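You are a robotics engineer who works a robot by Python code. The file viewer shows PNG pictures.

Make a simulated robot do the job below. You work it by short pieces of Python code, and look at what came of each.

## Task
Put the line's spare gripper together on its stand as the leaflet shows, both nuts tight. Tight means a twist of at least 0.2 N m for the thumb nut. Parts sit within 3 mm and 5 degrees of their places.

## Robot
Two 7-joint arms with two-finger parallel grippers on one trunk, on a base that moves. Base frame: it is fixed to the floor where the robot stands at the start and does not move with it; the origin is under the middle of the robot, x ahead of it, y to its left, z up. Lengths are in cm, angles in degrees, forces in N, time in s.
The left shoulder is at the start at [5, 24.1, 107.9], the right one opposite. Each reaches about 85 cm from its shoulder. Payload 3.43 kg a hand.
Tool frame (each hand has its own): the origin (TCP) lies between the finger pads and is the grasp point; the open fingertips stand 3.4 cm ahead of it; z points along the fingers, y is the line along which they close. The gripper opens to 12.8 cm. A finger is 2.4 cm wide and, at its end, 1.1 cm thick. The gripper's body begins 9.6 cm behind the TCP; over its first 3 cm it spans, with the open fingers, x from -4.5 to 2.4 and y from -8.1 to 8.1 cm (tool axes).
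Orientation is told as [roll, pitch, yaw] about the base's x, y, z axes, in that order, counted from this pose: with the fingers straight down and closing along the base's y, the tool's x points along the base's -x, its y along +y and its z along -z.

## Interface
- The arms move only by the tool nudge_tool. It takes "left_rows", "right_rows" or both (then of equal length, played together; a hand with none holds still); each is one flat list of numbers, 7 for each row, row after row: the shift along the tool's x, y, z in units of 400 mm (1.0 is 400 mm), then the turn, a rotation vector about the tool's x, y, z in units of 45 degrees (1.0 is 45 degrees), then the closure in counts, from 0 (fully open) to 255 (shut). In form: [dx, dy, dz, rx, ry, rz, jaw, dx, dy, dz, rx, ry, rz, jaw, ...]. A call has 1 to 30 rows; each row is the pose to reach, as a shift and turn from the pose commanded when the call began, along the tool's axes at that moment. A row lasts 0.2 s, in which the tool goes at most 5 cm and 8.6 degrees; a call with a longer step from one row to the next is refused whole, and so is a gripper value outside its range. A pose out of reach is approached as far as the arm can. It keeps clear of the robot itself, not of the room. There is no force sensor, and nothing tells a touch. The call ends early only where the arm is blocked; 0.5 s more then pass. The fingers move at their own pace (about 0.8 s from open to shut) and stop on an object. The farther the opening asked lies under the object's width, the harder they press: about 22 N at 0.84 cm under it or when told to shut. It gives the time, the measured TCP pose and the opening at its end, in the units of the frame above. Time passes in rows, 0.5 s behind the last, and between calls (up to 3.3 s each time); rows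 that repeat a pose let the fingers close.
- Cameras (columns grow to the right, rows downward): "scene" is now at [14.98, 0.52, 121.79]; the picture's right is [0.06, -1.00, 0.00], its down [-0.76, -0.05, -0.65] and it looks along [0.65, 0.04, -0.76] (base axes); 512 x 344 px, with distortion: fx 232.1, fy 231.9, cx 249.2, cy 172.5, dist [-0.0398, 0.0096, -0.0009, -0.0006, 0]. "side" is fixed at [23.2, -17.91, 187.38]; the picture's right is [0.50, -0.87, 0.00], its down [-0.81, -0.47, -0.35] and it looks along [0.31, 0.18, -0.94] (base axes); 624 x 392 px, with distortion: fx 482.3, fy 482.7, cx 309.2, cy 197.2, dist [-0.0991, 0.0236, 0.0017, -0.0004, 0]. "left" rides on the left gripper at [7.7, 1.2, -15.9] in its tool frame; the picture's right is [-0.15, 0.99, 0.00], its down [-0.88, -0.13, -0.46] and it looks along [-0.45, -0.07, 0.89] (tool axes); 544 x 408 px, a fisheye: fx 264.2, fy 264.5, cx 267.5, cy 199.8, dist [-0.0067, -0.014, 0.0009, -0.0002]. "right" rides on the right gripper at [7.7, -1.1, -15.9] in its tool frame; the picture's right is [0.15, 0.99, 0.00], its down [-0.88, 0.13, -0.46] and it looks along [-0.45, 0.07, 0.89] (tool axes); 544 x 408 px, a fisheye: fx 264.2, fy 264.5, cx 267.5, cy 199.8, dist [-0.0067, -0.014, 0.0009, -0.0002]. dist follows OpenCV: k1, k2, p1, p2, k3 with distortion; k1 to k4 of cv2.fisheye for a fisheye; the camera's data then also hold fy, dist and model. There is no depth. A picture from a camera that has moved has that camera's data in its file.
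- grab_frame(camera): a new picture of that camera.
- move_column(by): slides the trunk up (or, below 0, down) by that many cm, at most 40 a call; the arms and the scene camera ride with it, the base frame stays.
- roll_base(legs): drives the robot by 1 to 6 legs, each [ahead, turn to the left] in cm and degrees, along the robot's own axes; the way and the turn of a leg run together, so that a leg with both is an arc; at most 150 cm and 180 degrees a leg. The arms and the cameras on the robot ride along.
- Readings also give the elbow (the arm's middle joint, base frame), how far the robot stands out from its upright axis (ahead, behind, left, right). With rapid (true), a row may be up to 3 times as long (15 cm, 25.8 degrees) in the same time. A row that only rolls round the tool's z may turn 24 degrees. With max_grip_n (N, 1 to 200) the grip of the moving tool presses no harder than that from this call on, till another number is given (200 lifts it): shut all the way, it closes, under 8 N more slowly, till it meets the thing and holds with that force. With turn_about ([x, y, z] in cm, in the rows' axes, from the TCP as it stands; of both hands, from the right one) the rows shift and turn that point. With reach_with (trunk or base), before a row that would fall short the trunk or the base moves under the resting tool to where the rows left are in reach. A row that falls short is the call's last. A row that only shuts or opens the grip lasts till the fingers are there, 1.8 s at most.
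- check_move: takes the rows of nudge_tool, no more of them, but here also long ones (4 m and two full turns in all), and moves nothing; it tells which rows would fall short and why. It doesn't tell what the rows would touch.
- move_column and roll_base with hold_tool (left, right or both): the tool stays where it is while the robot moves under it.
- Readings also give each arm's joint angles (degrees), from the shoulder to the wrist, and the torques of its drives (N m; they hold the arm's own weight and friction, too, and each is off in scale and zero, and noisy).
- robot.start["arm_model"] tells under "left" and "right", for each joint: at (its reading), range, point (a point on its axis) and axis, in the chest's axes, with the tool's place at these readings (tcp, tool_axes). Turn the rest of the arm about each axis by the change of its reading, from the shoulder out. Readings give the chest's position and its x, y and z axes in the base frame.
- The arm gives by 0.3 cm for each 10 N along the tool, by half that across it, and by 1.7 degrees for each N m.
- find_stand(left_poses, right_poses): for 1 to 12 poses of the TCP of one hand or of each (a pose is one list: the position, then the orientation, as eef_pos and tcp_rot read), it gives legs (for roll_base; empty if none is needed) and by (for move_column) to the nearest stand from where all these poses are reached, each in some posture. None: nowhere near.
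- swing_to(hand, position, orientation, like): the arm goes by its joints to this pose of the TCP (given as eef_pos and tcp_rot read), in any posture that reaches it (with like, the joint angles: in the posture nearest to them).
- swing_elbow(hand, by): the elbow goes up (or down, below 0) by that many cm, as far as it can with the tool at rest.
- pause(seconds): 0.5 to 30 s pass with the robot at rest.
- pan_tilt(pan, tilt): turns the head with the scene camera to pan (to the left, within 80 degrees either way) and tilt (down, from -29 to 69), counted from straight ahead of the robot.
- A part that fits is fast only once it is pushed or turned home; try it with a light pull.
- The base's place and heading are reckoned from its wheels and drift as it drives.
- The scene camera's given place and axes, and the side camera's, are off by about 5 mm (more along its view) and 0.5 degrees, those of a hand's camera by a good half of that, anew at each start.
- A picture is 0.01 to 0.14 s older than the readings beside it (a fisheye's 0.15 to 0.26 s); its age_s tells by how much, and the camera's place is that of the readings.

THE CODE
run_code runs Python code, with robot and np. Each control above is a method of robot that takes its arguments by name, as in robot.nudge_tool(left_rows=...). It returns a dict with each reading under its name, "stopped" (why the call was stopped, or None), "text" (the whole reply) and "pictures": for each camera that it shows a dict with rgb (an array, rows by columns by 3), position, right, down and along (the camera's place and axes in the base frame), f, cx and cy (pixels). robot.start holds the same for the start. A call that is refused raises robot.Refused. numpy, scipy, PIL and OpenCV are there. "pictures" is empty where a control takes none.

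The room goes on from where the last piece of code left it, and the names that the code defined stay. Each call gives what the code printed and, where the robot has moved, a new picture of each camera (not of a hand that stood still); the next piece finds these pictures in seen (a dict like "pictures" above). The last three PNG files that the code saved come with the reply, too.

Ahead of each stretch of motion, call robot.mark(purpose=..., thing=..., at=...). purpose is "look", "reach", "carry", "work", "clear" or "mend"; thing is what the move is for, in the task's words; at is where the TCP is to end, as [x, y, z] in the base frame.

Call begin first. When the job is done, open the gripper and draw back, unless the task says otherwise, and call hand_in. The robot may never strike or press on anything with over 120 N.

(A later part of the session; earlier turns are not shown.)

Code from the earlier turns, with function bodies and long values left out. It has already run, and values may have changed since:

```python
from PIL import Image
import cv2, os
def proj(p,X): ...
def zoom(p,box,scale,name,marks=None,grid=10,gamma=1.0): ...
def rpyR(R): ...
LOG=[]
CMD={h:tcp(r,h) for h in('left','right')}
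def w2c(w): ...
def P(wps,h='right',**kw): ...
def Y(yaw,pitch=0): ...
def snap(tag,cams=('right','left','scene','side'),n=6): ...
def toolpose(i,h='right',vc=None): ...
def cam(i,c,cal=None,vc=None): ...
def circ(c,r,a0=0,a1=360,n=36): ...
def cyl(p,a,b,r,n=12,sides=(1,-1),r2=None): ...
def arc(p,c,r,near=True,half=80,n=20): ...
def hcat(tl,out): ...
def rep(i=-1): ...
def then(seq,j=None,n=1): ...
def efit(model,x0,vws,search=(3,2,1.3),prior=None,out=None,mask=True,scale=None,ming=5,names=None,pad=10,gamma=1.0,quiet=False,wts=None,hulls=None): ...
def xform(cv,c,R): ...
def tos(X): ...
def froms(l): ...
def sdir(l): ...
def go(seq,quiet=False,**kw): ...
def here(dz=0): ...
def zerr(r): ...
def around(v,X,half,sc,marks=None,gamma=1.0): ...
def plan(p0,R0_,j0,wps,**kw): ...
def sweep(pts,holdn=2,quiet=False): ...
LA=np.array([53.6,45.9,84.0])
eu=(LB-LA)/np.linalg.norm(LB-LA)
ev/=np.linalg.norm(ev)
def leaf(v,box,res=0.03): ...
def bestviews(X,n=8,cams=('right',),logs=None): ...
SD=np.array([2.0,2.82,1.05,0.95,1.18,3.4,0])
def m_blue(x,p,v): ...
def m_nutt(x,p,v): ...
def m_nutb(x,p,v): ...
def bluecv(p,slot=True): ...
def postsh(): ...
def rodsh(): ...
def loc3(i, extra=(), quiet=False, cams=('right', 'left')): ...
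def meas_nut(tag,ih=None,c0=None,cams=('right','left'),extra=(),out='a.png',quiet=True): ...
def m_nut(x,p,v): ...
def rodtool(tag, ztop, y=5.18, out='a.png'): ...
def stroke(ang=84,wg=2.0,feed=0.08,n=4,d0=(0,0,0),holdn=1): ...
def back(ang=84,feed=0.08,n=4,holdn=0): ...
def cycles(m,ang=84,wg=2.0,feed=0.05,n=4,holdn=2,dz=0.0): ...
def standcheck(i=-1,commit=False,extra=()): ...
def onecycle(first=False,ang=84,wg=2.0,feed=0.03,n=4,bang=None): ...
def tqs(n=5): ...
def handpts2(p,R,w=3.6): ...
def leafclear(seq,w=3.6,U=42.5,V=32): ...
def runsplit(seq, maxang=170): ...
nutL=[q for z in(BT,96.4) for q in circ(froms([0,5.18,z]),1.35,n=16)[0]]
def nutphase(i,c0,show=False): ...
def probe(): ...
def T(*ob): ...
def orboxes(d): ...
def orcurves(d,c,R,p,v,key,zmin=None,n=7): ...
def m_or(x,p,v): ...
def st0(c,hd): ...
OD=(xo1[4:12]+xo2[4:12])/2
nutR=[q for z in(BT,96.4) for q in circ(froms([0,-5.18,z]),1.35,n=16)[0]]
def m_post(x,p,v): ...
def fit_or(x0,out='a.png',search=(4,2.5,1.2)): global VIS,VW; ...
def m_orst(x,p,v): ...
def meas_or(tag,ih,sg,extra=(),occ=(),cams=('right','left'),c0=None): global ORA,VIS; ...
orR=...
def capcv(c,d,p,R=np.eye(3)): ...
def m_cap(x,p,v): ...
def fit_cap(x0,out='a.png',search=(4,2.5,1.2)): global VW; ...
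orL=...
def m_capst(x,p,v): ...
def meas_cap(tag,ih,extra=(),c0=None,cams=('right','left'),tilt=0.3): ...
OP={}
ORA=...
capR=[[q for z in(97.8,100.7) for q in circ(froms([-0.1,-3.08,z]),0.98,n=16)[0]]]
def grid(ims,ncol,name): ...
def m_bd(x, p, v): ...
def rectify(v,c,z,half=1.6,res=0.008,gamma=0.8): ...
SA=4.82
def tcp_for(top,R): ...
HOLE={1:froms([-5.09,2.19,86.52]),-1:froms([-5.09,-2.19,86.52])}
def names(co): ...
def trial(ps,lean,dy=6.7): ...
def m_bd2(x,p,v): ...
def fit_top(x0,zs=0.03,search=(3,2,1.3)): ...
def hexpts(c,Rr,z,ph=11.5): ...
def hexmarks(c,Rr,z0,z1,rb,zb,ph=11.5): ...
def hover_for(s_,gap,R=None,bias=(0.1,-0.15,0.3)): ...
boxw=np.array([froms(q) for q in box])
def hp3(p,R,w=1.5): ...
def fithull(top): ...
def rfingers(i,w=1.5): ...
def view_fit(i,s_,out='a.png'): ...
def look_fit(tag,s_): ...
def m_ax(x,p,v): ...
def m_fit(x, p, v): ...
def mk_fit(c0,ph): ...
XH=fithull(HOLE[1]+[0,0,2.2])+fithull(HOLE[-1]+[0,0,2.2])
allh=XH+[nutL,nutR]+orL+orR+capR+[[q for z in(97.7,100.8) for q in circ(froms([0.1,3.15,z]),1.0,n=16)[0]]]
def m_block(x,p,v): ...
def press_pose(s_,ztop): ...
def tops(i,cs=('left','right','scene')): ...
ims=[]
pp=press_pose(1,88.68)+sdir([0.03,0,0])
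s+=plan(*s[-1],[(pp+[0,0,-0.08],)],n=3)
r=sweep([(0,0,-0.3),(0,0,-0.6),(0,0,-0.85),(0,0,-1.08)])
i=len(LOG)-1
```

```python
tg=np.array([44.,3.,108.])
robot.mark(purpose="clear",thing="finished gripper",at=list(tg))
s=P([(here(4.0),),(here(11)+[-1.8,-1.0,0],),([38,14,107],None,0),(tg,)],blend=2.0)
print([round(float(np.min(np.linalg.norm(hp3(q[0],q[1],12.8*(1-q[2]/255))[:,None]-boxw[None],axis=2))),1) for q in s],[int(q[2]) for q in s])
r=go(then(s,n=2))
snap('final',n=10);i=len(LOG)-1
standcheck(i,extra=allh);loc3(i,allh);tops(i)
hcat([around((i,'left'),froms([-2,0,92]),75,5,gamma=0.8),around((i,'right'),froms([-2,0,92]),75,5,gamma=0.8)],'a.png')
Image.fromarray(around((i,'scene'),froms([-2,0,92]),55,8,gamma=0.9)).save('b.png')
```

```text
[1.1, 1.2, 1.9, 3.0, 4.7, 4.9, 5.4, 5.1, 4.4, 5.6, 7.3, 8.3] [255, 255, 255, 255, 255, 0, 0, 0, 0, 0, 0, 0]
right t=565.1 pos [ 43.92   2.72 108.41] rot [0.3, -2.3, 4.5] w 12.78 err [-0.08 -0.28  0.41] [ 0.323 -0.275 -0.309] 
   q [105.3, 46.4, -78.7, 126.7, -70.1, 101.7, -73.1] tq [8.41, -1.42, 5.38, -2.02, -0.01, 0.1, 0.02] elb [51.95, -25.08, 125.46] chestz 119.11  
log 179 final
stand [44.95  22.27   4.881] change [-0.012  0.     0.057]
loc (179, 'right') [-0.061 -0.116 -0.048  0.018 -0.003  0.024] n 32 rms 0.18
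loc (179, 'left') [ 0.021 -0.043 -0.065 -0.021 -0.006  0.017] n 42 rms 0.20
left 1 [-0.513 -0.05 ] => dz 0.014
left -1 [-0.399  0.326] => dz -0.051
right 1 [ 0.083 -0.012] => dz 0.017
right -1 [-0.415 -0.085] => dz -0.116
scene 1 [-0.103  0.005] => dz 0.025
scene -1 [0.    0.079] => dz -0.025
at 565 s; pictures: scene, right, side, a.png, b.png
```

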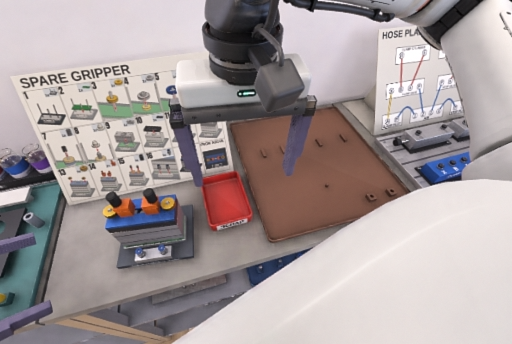

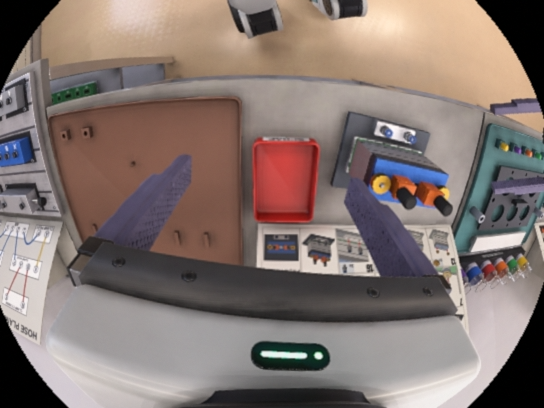

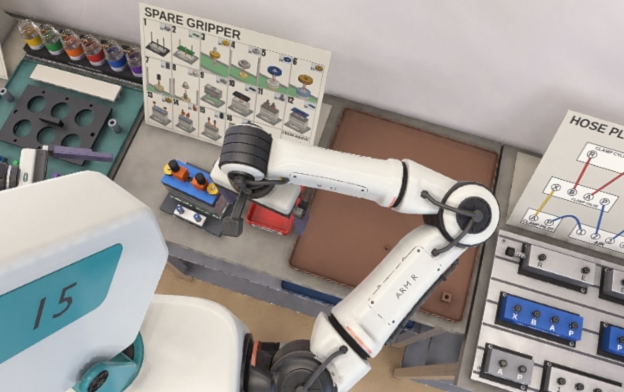

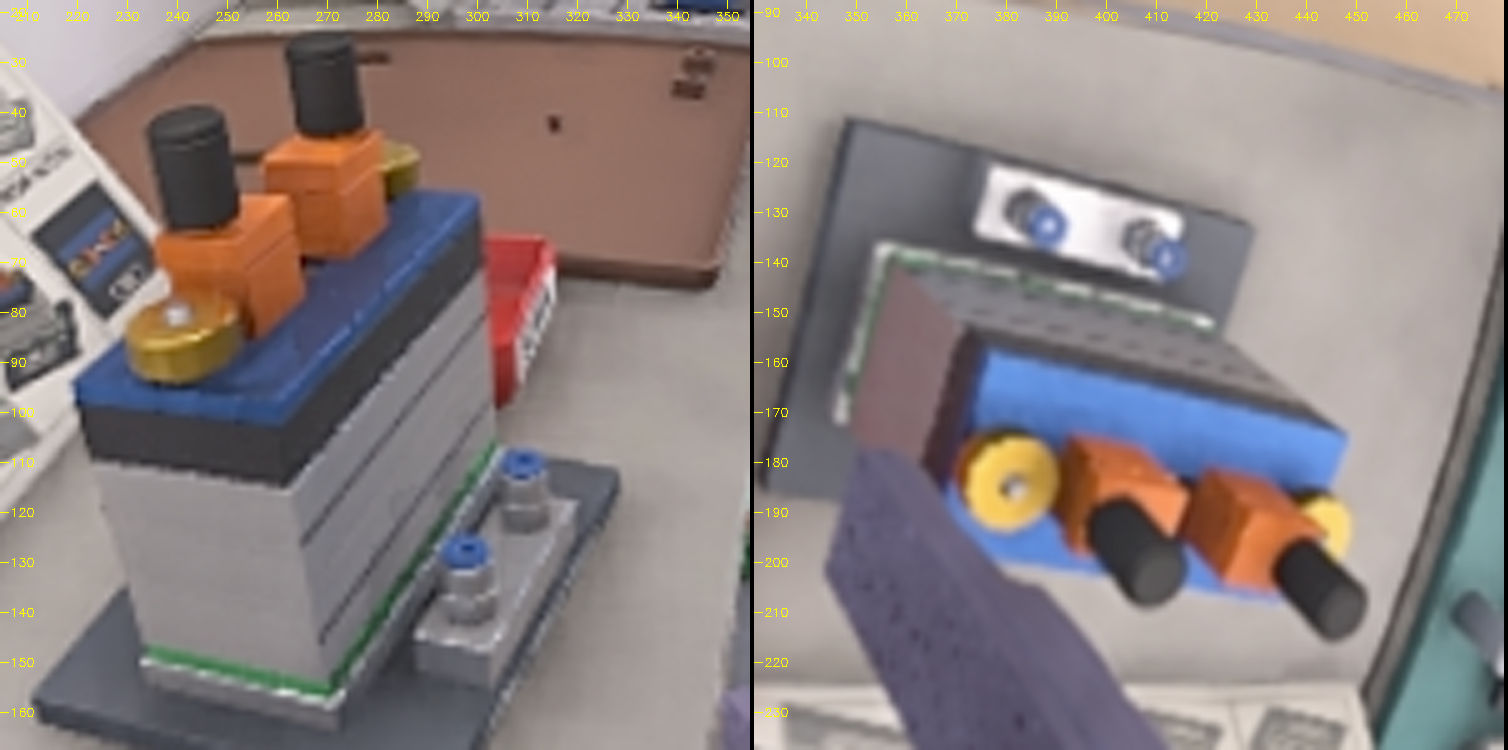

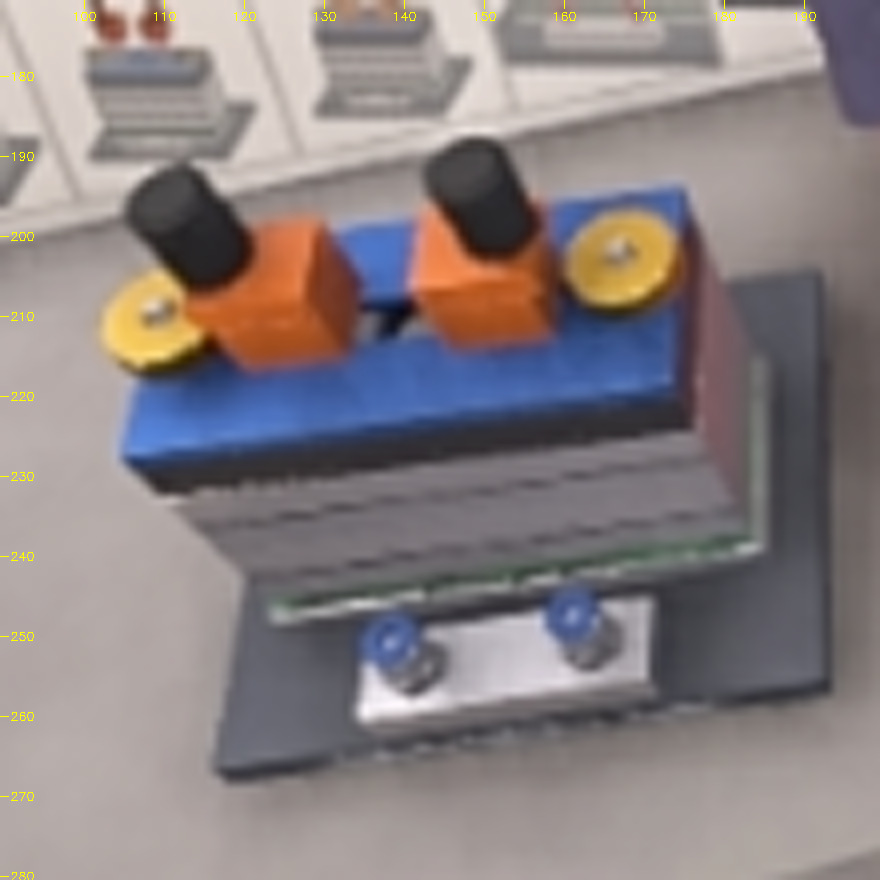

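```python
print(OD,ORA,OP)
for j in range(140,157): print(j,LOG[j]['tag'],LOG[j]['r']['right_eef_pos'],np.round(LOG[j]['r']['right_eef_pos'][2]-LOG[j]['cmd'][0][2],2),LOG[j]['r']['right_joint torques'][:3],LOG[j]['r']['right_gripper_width'])
hcat([around((179,'left'),froms([0,s_*3.1,98.3]),22,16,gamma=0.7) for s_ in(1,-1)],'a.png')
hcat([around((173,'right'),froms([0,s_*3.1,98.3]),30,12,gamma=0.7) for s_ in(1,-1)],'b.png')
```

```text
[2.164 2.359 0.309 1.927 2.746 0.797 0.582 5.06 ] 180 {1: array([  0.094,   3.149, 100.097]), -1: array([ -0.075,  -3.09 , 100.11 ])}
140 orange2 at post [44.55, 24.33, 101.41] 0.44 [11.4, 1.0, 6.55] 2.15
141 orange2 pressed [44.8, 24.47, 99.66] 1.24 [6.01, -1.1, 1.42] 2.15
142 over cap2 [64.36, -21.0, 90.05] 0.3 [6.5, 0.27, 6.76] 3.56
143 cap2 gripped [64.31, -21.4, 88.56] 0.39 [6.43, 0.23, 6.37] 1.75
144 cap2 over post [45.18, 18.87, 105.1] 0.25 [10.81, 0.52, 6.47] 1.75
145 cap2 at post [45.18, 19.17, 104.62] 0.22 [10.75, 0.11, 6.62] 1.75
146 cap2 on post [45.1, 19.15, 102.39] 0.94 [7.07, -1.38, 2.99] 1.75
147 cap2 pressed [45.03, 19.31, 102.34] 1.34 [4.6, -1.43, 0.7] 1.72
148 over cap1 [80.03, -3.52, 90.18] 0.51 [12.46, 0.8, 5.38] 3.41
149 cap1 gripped [80.45, -3.69, 88.52] 0.5 [12.59, 0.96, 5.3] 1.69
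150 cap1 over post [44.65, 25.47, 105.1] 0.27 [11.33, 1.47, 5.96] 1.69
151 cap1 at post [44.45, 25.69, 104.68] 0.3 [11.39, 1.91, 6.13] 1.69
152 cap1 on post [44.59, 25.77, 104.53] 0.8 [8.64, 0.38, 3.94] 1.69
153 cap2 slid [44.57, 25.47, 104.06] 0.33 [11.41, 0.83, 6.17] 1.67
154 cap2 down [44.61, 25.68, 102.41] 0.78 [8.44, 0.62, 3.43] 1.67
155 cap2 pressed [44.57, 25.72, 102.38] 1.35 [4.41, -0.25, 0.19] 1.67
156 over fitting 1 [49.97, -29.66, 90.94] 0.36 [-0.65, -1.85, 5.78] 3.17
at 565 s; pictures: a.png, b.png
```

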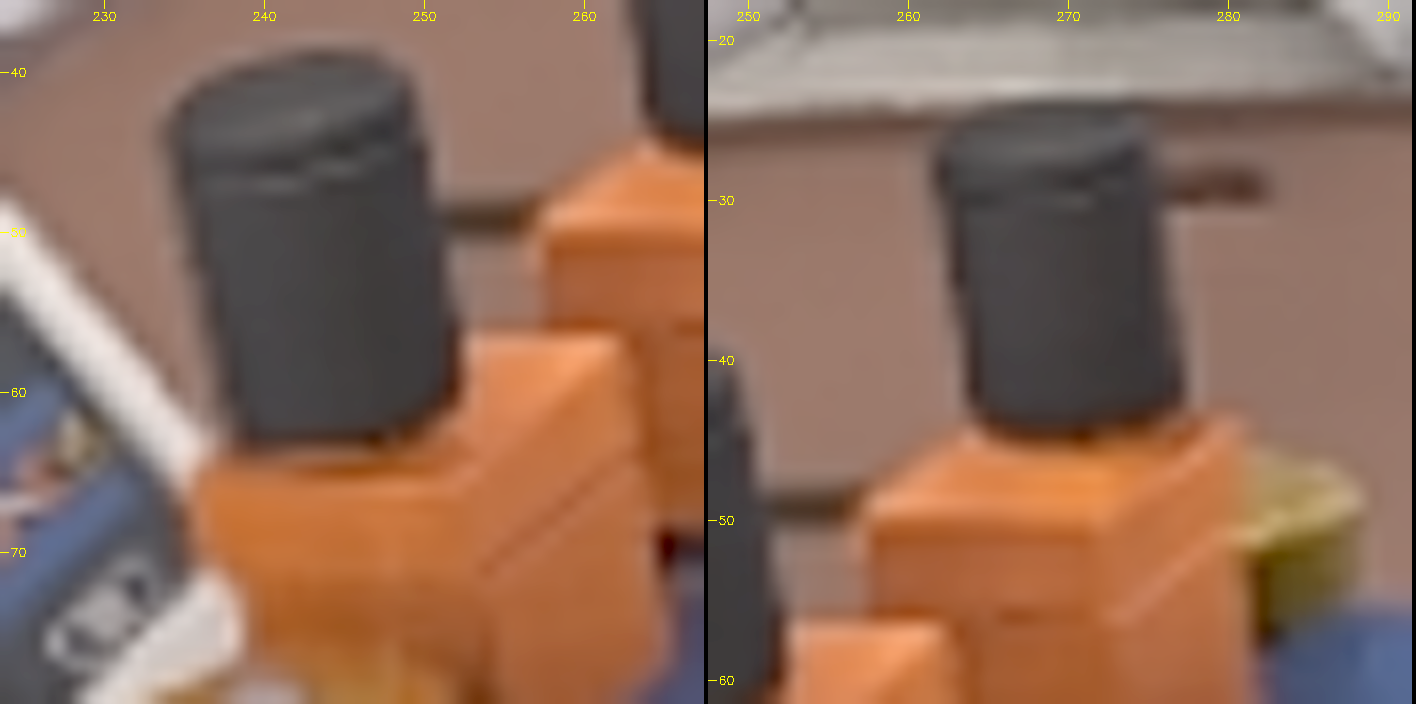

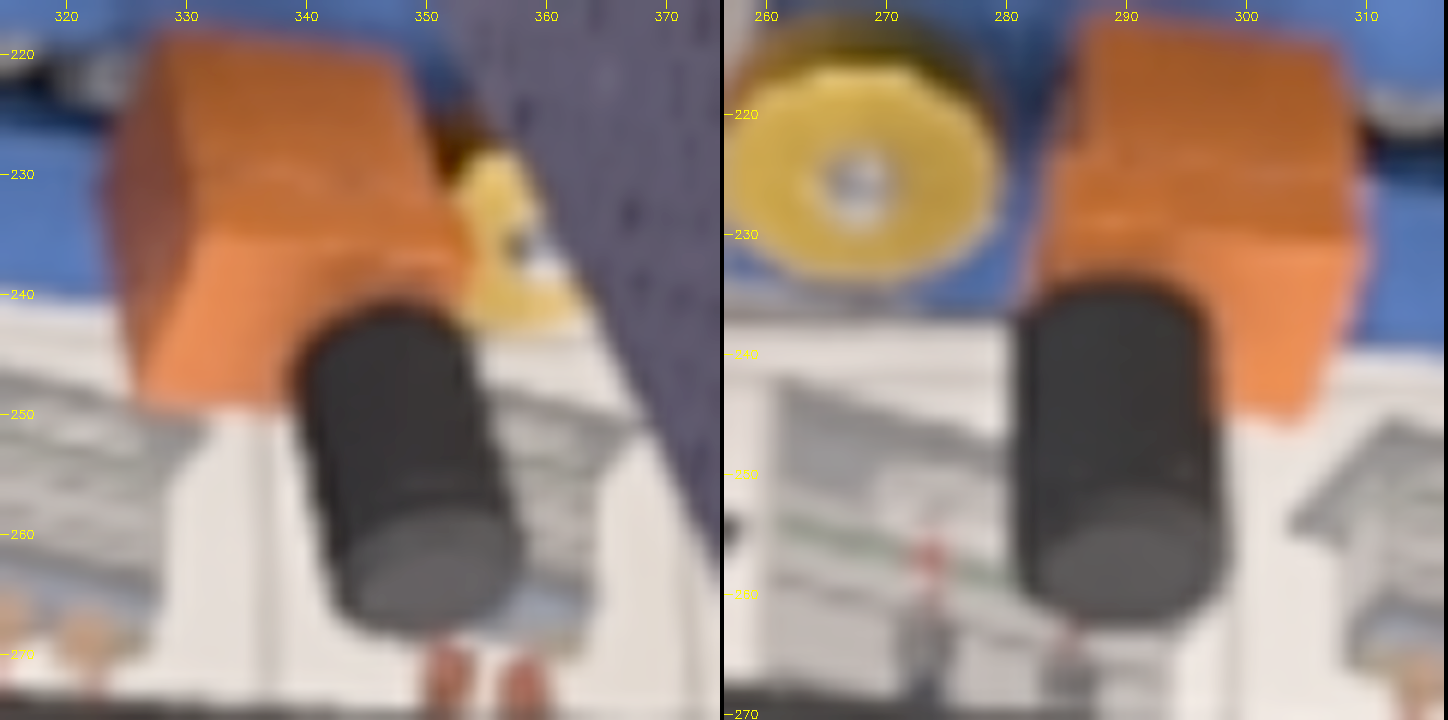

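```python
VV=[(179,'left'),(173,'right'),(179,'right')]
def m_capfull(x,p,v):
    c=froms(x[:3]);pl={'position':p['position']-c}
    cv=[circ([0,0,x[3]],0.885,n=24)]+cyl(pl,[0,0,0.2],[0,0,2.0],0.89,n=8)+[arc(pl,[0,0,0],0.89,True,75,16)]
    return xform(cv,c,np.eye(3))
for sg,o in((1,'a.png'),(-1,'b.png')):
    X=efit(m_capfull,[OP[sg][0],OP[sg][1],97.96,2.43],VV,prior=[.2,.2,.3,.2],out=o,quiet=True,search=(2.5,1.5,1.2),ming=2.5,gamma=0.7,pad=10)
    ORA=0 if sg==1 else 180;VIS={}
    ch=[[q for z in(0,2.5) for q in circ(froms(X[:3])+[0,0,z],0.95,n=16)[0]]]
    Xo=efit(m_orst,[OP[sg][0],OP[sg][1]-sg*0.797,95.03,0,0,0],VV,prior=[.15,.2,.2,2,.3,.2],quiet=True,search=(2.5,1.5,1.2),ming=4,hulls=ch+[nutL,nutR])
    print(sg,'cap',X,'top',X[2]+X[3],'| finger',Xo,'post top',Xo[2]+OD[7],'slab top',Xo[2]+OD[4],'| cap top - post top %.3f'%(X[2]+X[3]-Xo[2]-OD[7]))
# seam depth: brightness profile down the cap's near side in the left camera
p=cam(179,'left');g=p['rgb'].astype(float).mean(2).astype(np.float32)
for sg in(1,-1):
    c=froms([OP[sg][0],OP[sg][1],0]);d=p['position']-c;a=np.degrees(np.arctan2(d[1],d[0]))
    zs=np.arange(100.6,99.7,-0.05);pr=[]
    for z in zs:
        uv=proj(p,circ([c[0],c[1],z],0.89,a-35,a+35,15)[0]).astype(np.float32)
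        pr.append(cv2.remap(g,uv[None,:,0],uv[None,:,1],cv2.INTER_CUBIC).mean())
    print(sg,[(round(float(z),2),round(float(q),1)) for z,q in zip(zs,pr)])
X=LA+36*eu+4*ev
bv=bestviews(X,12);print(bv)
grid([leaf((j,'right'),(27,42,0.5,10.5),0.025) for d_,j,c in bv[:4]],2,'c.png')
```

```text
1 cap [ 0.129  3.288 98.094  2.411] top 100.50446826013825 | finger [ 0.098  2.498 95.063 -0.359  0.211 -0.144] post top 100.12265622335484 slab top 97.80867779822285 | cap top - post top 0.382
-1 cap [-0.046 -2.956 98.057  2.428] top 100.48487230731426 | finger [-0.068 -2.161 95.048  0.482 -0.406  0.276] post top 100.10814668614051 slab top 97.79416826100851 | cap top - post top 0.377
1 [(100.6, 64.0), (100.55, 63.5), (100.5, 58.1), (100.45, 50.0), (100.4, 42.4), (100.35, 36.6), (100.3, 34.5), (100.25, 38.2), (100.2, 45.9), (100.15, 50.0), (100.1, 46.7), (100.05, 40.6), (100.0, 37.5), (99.95, 37.8), (99.9, 38.7), (99.85, 38.7), (99.8, 38.5), (99.75, 38.2)]
-1 [(100.6, 63.0), (100.55, 62.6), (100.5, 57.9), (100.45, 50.6), (100.4, 43.3), (100.35, 38.2), (100.3, 35.2), (100.25, 34.6), (100.2, 36.8), (100.15, 39.6), (100.1, 40.8), (100.05, 40.1), (100.0, 38.4), (99.95, 37.3), (99.9, 37.3), (99.85, 37.6), (99.8, 37.7), (99.75, 37.6)]
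[(21.3, 31, 'right'), (22.4, 30, 'right'), (24.2, 130, 'right'), (25.4, 129, 'right'), (33.4, 121, 'right'), (33.8, 120, 'right'), (34.3, 4, 'right'), (35.7, 115, 'right'), (36.7, 55, 'right'), (36.7, 128, 'right'), (36.9, 127, 'right'), (37.0, 94, 'right')]
at 565 s; pictures: a.png, b.png, c.png
```

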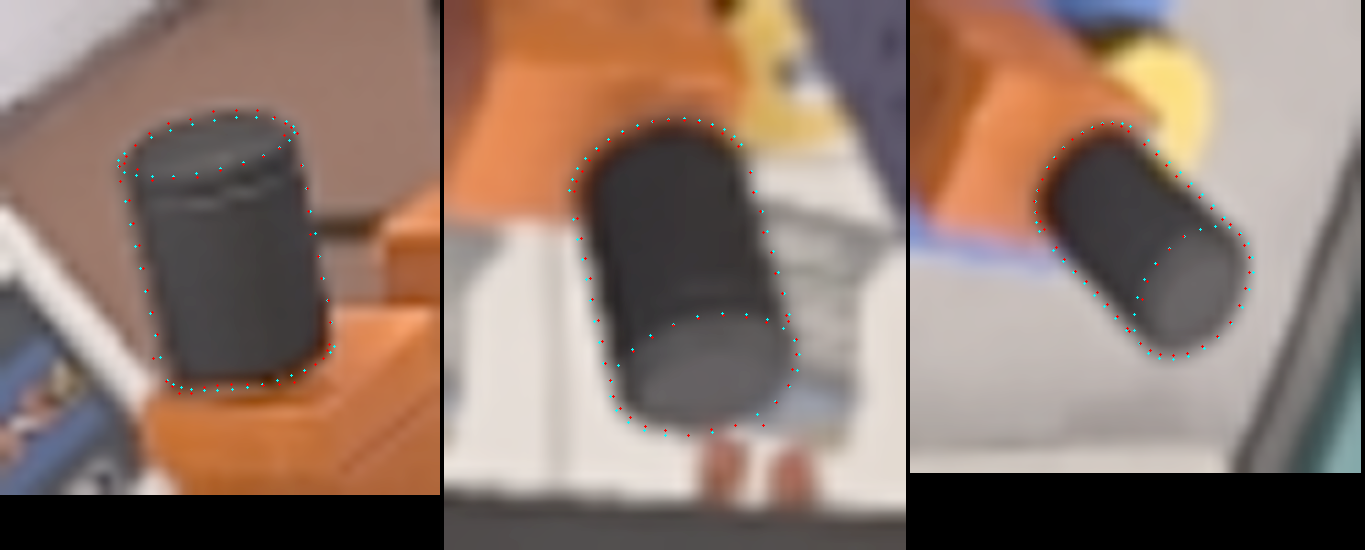

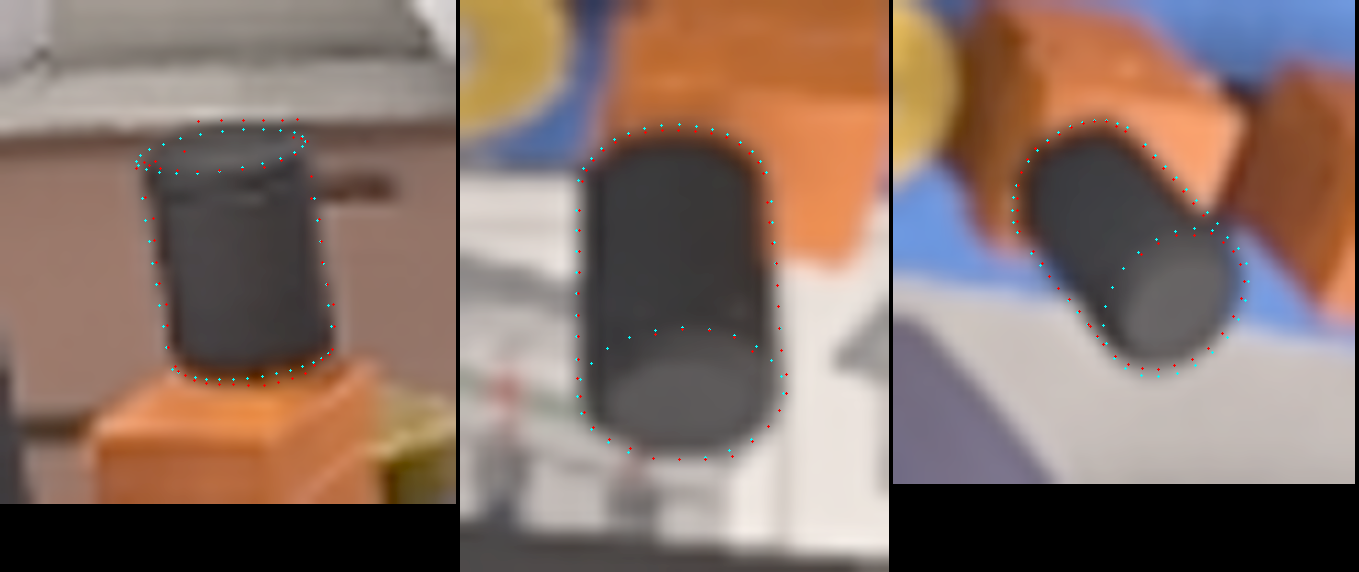

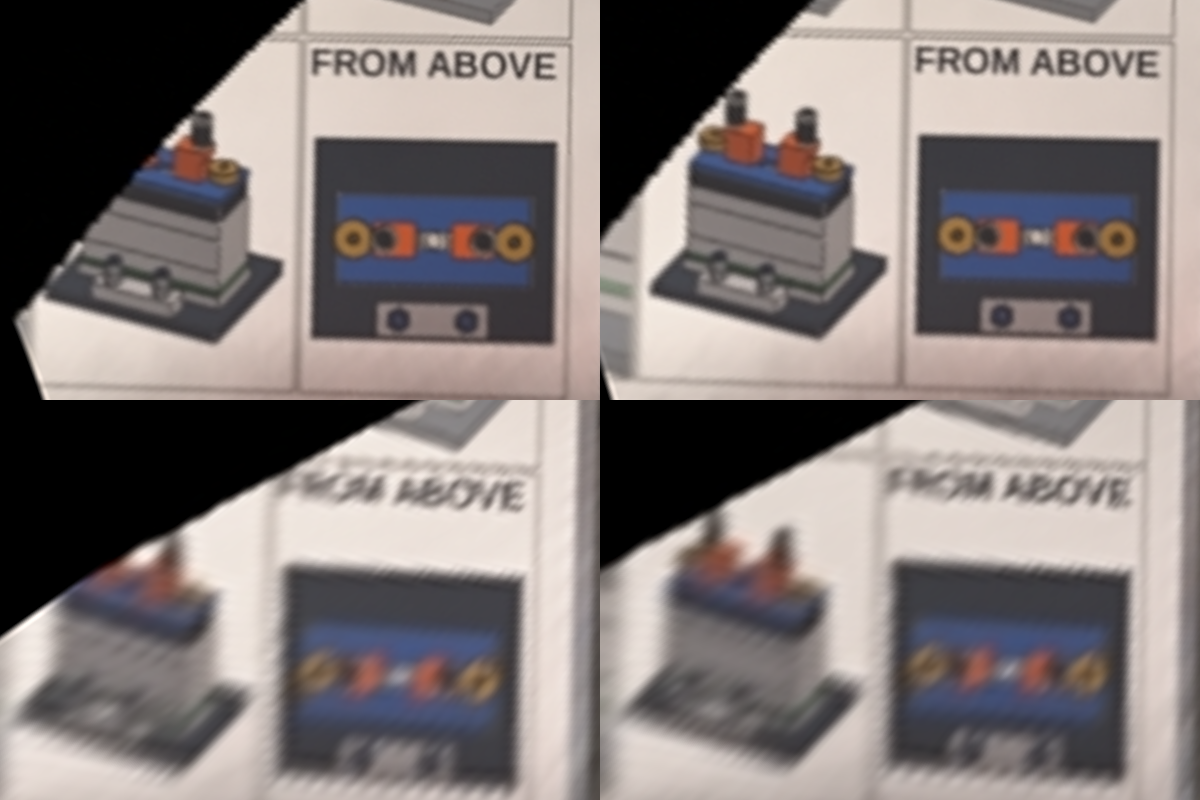

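```python
def m_nut2(x,p,v):
    c=froms(x[:3]);return [circ(c,x[3],n=28)]
ch=[[q for z in(97.9,100.6) for q in circ(froms([OP[sg][0],OP[sg][1]+0.07,z]),1.1,n=16)[0]] for sg in(1,-1)]
N={}
for sg,o in((1,'a.png'),(-1,'b.png')):
    N[sg]=efit(m_nut2,[0,sg*5.18,96.37,1.28],VV+[(176,'right'),(179,'scene')],prior=[.3,.3,.2,.2],out=o,quiet=True,search=(2.5,1.5,1.2),ming=4,gamma=0.8,pad=8,hulls=ch+orL+orR)
    print('nut',sg,N[sg])
print('centre of nuts',(N[1][:2]+N[-1][:2])/2)
for sg in(1,-1):
    X=efit(m_capfull,[OP[sg][0],OP[sg][1],98.05,2.42],VV+[(179,'scene')],prior=[.2,.2,.3,.02],quiet=True,search=(2.5,1.5,1.2),ming=2.5)
    print('cap',sg,X,'from nut centre',X[:2]-(N[1][:2]+N[-1][:2])/2)
im=leaf((30,'right'),(34.5,41.5,1.5,7.5),0.008);Image.fromarray(im).save('c.png')
g=im.astype(float);row=g[int(im.shape[0]*0.49)-14:int(im.shape[0]*0.49)+14].mean(0)
print(im.shape)
```

```text
nut 1 [ 0.067  5.219 96.335  1.258]
nut -1 [ 0.009 -5.183 96.341  1.253]
centre of nuts [0.038 0.018]
cap 1 [ 0.132  3.276 98.086  2.413] from nut centre [0.094 3.259]
cap -1 [-0.044 -2.969 98.052  2.419] from nut centre [-0.082 -2.986]
(750, 875, 3)
at 565 s; pictures: a.png, b.png, c.png
```

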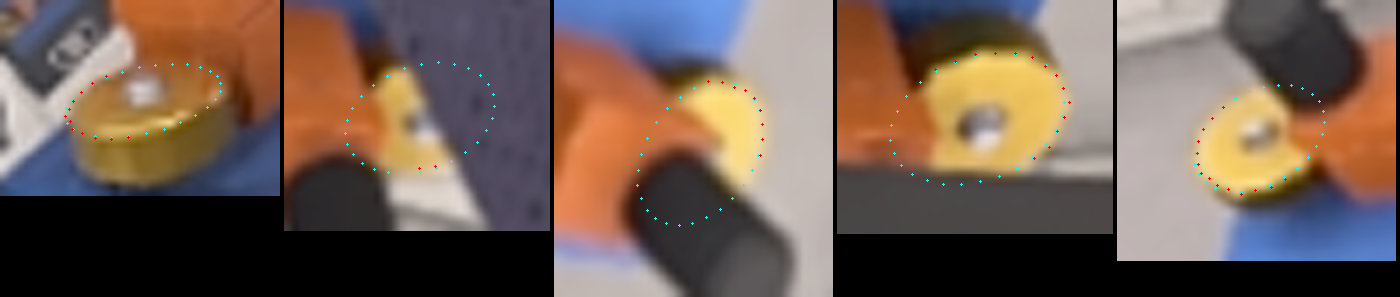

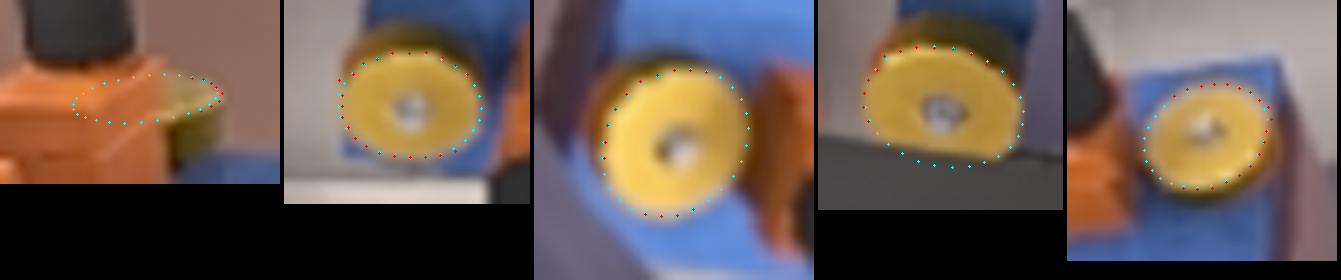

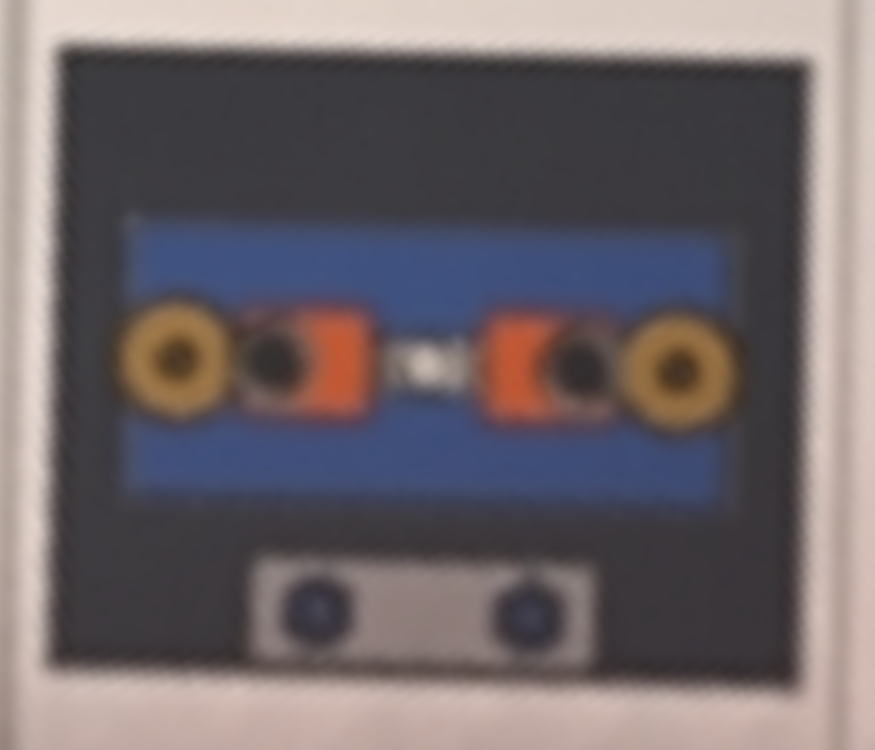

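```python
from scipy.ndimage import map_coordinates,gaussian_filter
def symc(g,c0,rmax,rmin=0):
    # centre of best rotational symmetry
    from scipy.optimize import minimize
    rs=np.linspace(max(rmin,2),rmax,14);an=np.linspace(0,2*np.pi,36,endpoint=False)
    def f(c):
        v=np.stack([map_coordinates(g[...,k],[c[1]+rs[:,None]*np.sin(an),c[0]+rs[:,None]*np.cos(an)],order=1) for k in range(3)])
        return v.var(2).sum()
    return minimize(f,c0,method='Nelder-Mead',options={'xatol':0.05,'initial_simplex':[c0,np.add(c0,[4,0]),np.add(c0,[0,4])]}).x
ims=[]
for j,off in((30,(0,0)),(31,(-10,10))):
    im=leaf((j,'right'),(34.5,41.5,1.5,7.5),0.008);g=im.astype(float)
    cs=[symc(g,np.add(c,off),r_) for c,r_ in(((179,358),45),((680,371),45),((275,361),30),((584,370),30),((318,611),35),((528,617),35))]
    cs=np.array(cs);sc=np.linalg.norm(cs[1]-cs[0])/10.36;mid=(cs[0]+cs[1])/2;u=(cs[1]-cs[0])/np.linalg.norm(cs[1]-cs[0])
    print(j,'caps',(cs[2:4]-mid)@u/sc,'fittings half-gap',np.linalg.norm(cs[5]-cs[4])/2/sc)
    # orange inner edges
    ts=np.arange(-2.2,2.2,0.02);nn=np.array([-u[1],u[0]])
    pr=np.mean([map_coordinates(g[...,0]-g[...,2],(mid+ts[:,None]*u*sc+nn*o*sc)[:,::-1].T,order=1) for o in(-.75,-.65,.65,.75)],0)
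    h=(np.percentile(pr,90)+np.percentile(pr,10))/2;k=np.where(np.diff((pr>h).astype(int)))[0];print('   orange edges',ts[k])
    for c in cs: cv2.drawMarker(im,tuple(int(round(z)) for z in c),(0,255,255),cv2.MARKER_CROSS,14,1)
    ims.append(im[250:680,60:800])
hcat(ims,'a.png')
# my assembly, localised on the blue plate and both nuts, several views
for VS in([(179,'left'),(173,'right')],[(179,'left'),(179,'right')],[(173,'right'),(179,'right')],[(179,'scene'),(179,'left'),(179,'side')],[(157,'left'),(173,'right')]):
    o=[]
    for sg in(1,-1):
        X=efit(m_capfull,[OP[sg][0],OP[sg][1]+0.1,98.05,2.42],VS,prior=[.2,.2,.05,.02],quiet=True,search=(2.5,1.5,1.2),ming=2.5)
        ORA=0 if sg==1 else 180;VIS={}
        chh=[[q for z in(0,2.5) for q in circ(froms(X[:3])+[0,0,z],0.95,n=16)[0]]]
        Xo=efit(m_orst,[OP[sg][0],OP[sg][1]+0.1-sg*0.797,95.03,0,0,0],VS,prior=[.15,.2,.05,2,.3,.2],quiet=True,search=(2.5,1.5,1.2),ming=4,hulls=chh+[nutL,nutR])
        o+=[X[:2],Xo[[0,1,3]]]
    print(VS,*o)
print(SD)
```

```text
30 caps [-3.222  3.162] fittings half-gap 2.190274602148486
   orange edges [-1.24  1.18]
31 caps [-3.207  3.166] fittings half-gap 2.1868618708610223
   orange edges [-1.24  1.18]
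[(179, 'left'), (173, 'right')] [0.125 3.292] [ 0.099  2.493 -0.366] [-0.065 -2.952] [-0.089 -2.166  0.927]
[(179, 'left'), (179, 'right')] [0.128 3.279] [0.093 2.557 0.053] [-0.054 -2.981] [-0.073 -2.188 -0.238]
[(173, 'right'), (179, 'right')] [0.15  3.305] [ 0.096  2.494 -0.186] [-0.024 -2.947] [-0.062 -2.161  0.579]
[(179, 'scene'), (179, 'left'), (179, 'side')] [0.136 3.241] [ 0.117  2.465 -0.442] [-0.059 -3.005] [-0.072 -2.217  0.851]
[(157, 'left'), (173, 'right')] [0.083 3.273] [ 0.079  2.472 -0.174] [-0.123 -2.964] [-0.122 -2.17   1.057]
[2.   2.82 1.05 0.95 1.18 3.4  0.  ]
at 565 s; pictures: a.png
```

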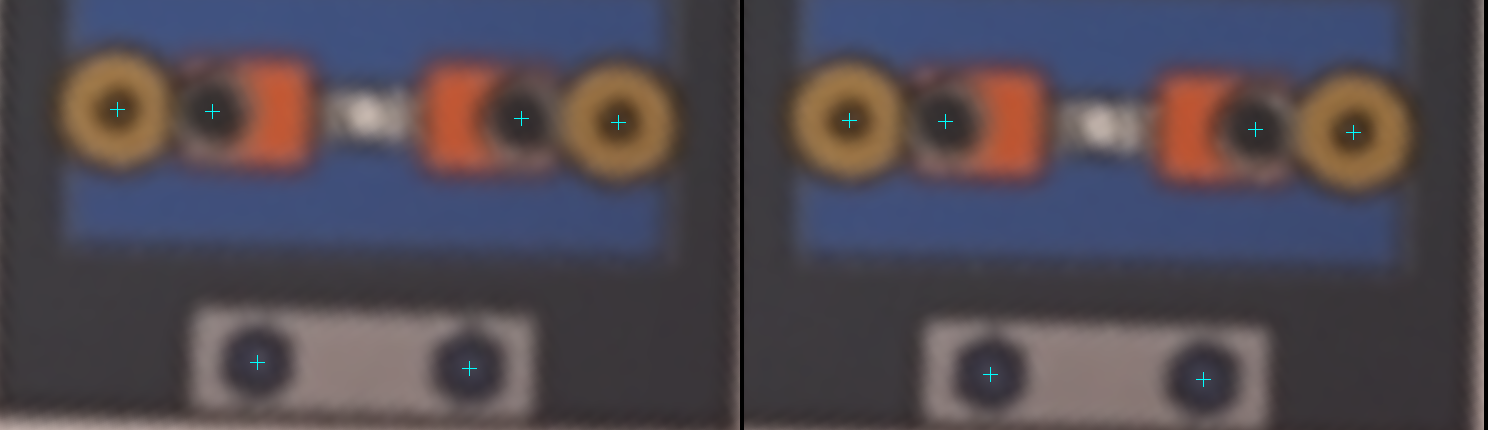

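```python
Rn=Y(SA-90)
gp=froms([0.02,-2.25,99.3])-sdir([0.1,-0.15,0.3])
robot.mark(purpose="mend",thing="slide the right finger out to its place",at=list(gp))
s=P([(gp+[0,-3,8.0],Rn,w2c(4.0)),(gp+[0,0,5.6],),(gp+[0,0,1.2],)],blend=1.8)
s+=plan(*s[-1],[(gp+[0,0,0.6],)],n=1)
print([(tos(q[0]).round(1).tolist(),round(float(rpyR(q[1])[2])),int(q[2])) for q in s])
r=go(then(s,n=2))
snap('straddling right finger');i=len(LOG)-1
capL=[[q for z in(97.9,100.6) for q in circ(froms([0.12,3.27,z]),1.05,n=16)[0]]]
def meas_right(i,w,cams=('right','left')):
    global ORA,VIS
    hl=XH+[nutL,nutR]+orL+orR+capR+capL
    loc3(i,hl+rfingers(i,w));VS=[(i,c) for c in cams]
    X=efit(m_capfull,[-0.06,-3.02,98.05,2.42],VS,prior=[.2,.3,.03,.02],quiet=True,search=(3,2,1.2),ming=2.5,out='a.png',hulls=capL,gamma=0.7,pad=22)
    tp,tR=toolpose(i);print('right cap',X,'tcp',tos(tp),rpyR(tR),'cmd',tos(CMD['right'][0]));return X
X=meas_right(i,4.0)
```

```text
[([-2.5, -18.7, 108.0], 2, 0), ([-2.4, -17.9, 107.9], -3, 0), ([-2.2, -16.9, 107.8], -10, 0), ([-2.0, -15.8, 107.8], -17, 0), ([-1.9, -14.7, 107.7], -24, 175), ([-1.7, -13.6, 107.6], -31, 175), ([-1.5, -12.5, 107.5], -38, 175), ([-1.3, -11.4, 107.4], -45, 175), ([-1.2, -10.3, 107.4], -52, 175), ([-1.0, -9.2, 107.3], -59, 175), ([-0.8, -8.1, 107.2], -66, 175), ([-0.6, -7.0, 107.1], -73, 175), ([-0.5, -6.0, 107.1], -80, 175), ([-0.3, -4.4, 106.4], -85, 175), ([-0.1, -2.3, 104.0], -85, 175), ([-0.1, -2.1, 101.5], -85, 175), ([-0.1, -2.1, 100.2], -85, 175), ([-0.1, -2.1, 99.6], -85, 175)]
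right t=569.3 pos [44.97 20.11 99.93] rot [0.2, -0.2, -85.5] w 3.99 err [-0.089 -0.061  0.33 ] [-0.183 -0.216 -0.32 ] 
   q [102.1, 16.4, -96.2, 96.9, -78.9, 86.1, 13.4] tq [10.53, 0.73, 6.42, -1.09, -0.07, -0.1, 0.01] elb [52.2, -8.77, 124.9] chestz 119.12  
log 180 straddling right finger
loc (180, 'right') [-0.03  -0.034  0.105  0.042 -0.042  0.072] n 91 rms 0.15
loc (180, 'left') [ 0.05  -0.07  -0.105 -0.015 -0.01   0.013] n 42 rms 0.19
right cap [-0.07  -3.118 97.905  2.486] tcp [-0.104 -2.141 99.934] [  0.245  -0.159 -85.403] cmd [-0.08 -2.1  99.6 ]
at 569 s; pictures: scene, right, side, a.png
```

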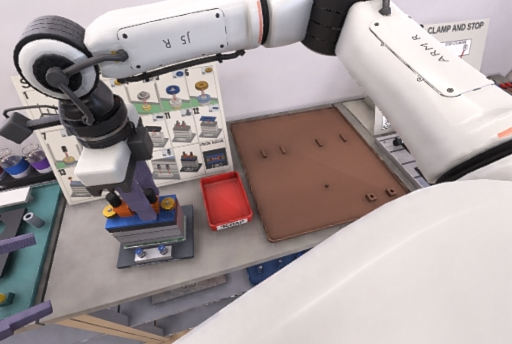

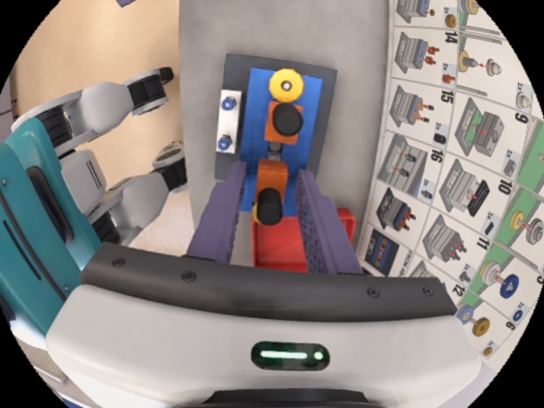

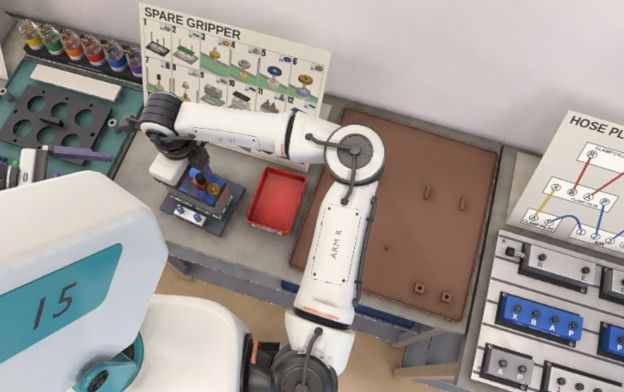

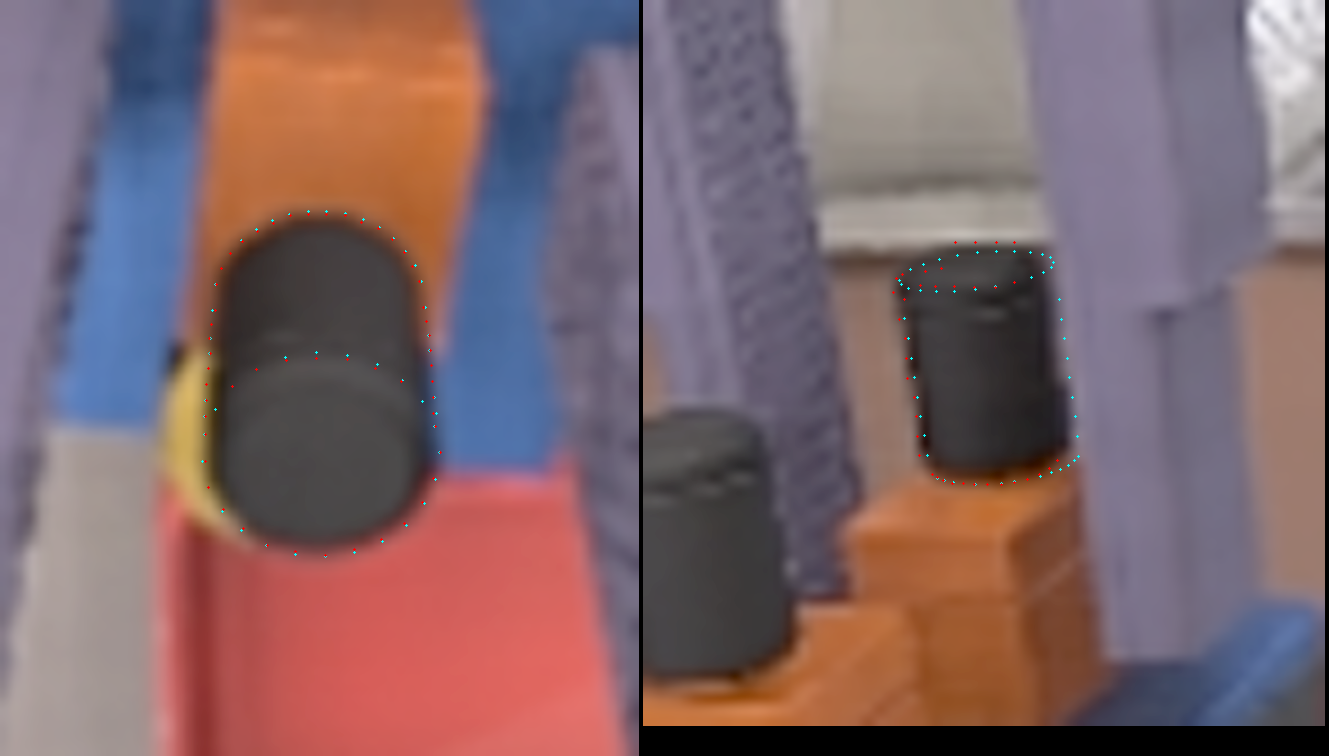

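```python
for VS in([(180,'right'),(179,'right')],[(180,'right'),(173,'right')],[(180,'right'),(179,'right'),(173,'right'),(179,'left'),(179,'scene')]):
    print(VS)
    for sg in(1,-1):
        X=efit(m_capfull,[OP[sg][0],OP[sg][1]+0.08,98.0,2.43],VS,prior=[.2,.2,.2,.1],quiet=True,search=(2.5,1.5,1.2),ming=2.5)
        ORA=0 if sg==1 else 180;VIS={}
        chh=[[q for z in(0,2.5) for q in circ(froms(X[:3])+[0,0,z],0.95,n=16)[0]]]
        Xo=efit(m_orst,[OP[sg][0],OP[sg][1]+0.08-sg*0.797,95.03,0,0,0],VS,prior=[.15,.2,.1,2,.3,.2],quiet=True,search=(2.5,1.5,1.2),ming=4,hulls=chh+[nutL,nutR],out='ab'[sg<0]+'.png')
        print('  ',sg,'cap',X,'finger',Xo)
    print('   left nut',efit(m_nut2,[0,5.18,96.35,1.255],VS,prior=[.3,.3,.03,.02],quiet=True,search=(2.5,1.5,1.2),ming=4,hulls=ch+orL+orR))
p=cam(180,'right');Image.fromarray(zoom(p,(235,60,325,235),6,None,gamma=0.8)).save('c.png')
```

```text
[(180, 'right'), (179, 'right')]
   1 cap [ 0.11   3.23  98.141  2.399] finger [ 0.089  2.519 95.105 -0.499  2.15  -0.812]
   -1 cap [-0.085 -3.032 98.146  2.361] finger [-0.089 -2.203 95.079  0.411  0.525  0.129]
   left nut [ 0.005  5.193 96.366  1.225]
[(180, 'right'), (173, 'right')]
   1 cap [ 0.101  3.248 98.151  2.414] finger [ 0.086  2.463 95.119 -0.652  0.213 -0.915]
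   -1 cap [-0.098 -2.982 98.177  2.397] finger [-0.093 -2.184 95.082  0.567  0.243  0.187]
   left nut [ 0.004  5.192 96.354  1.227]
[(180, 'right'), (179, 'right'), (173, 'right'), (179, 'left'), (179, 'scene')]
   1 cap [ 0.112  3.245 98.111  2.412] finger [ 0.1    2.477 95.079 -0.427  0.7   -0.972]
   -1 cap [-0.084 -3.013 98.136  2.384] finger [-0.087 -2.19  95.063  0.614  0.079  0.148]
   left nut [ 0.014  5.195 96.362  1.229]
at 569 s; pictures: a.png, b.png, c.png
```

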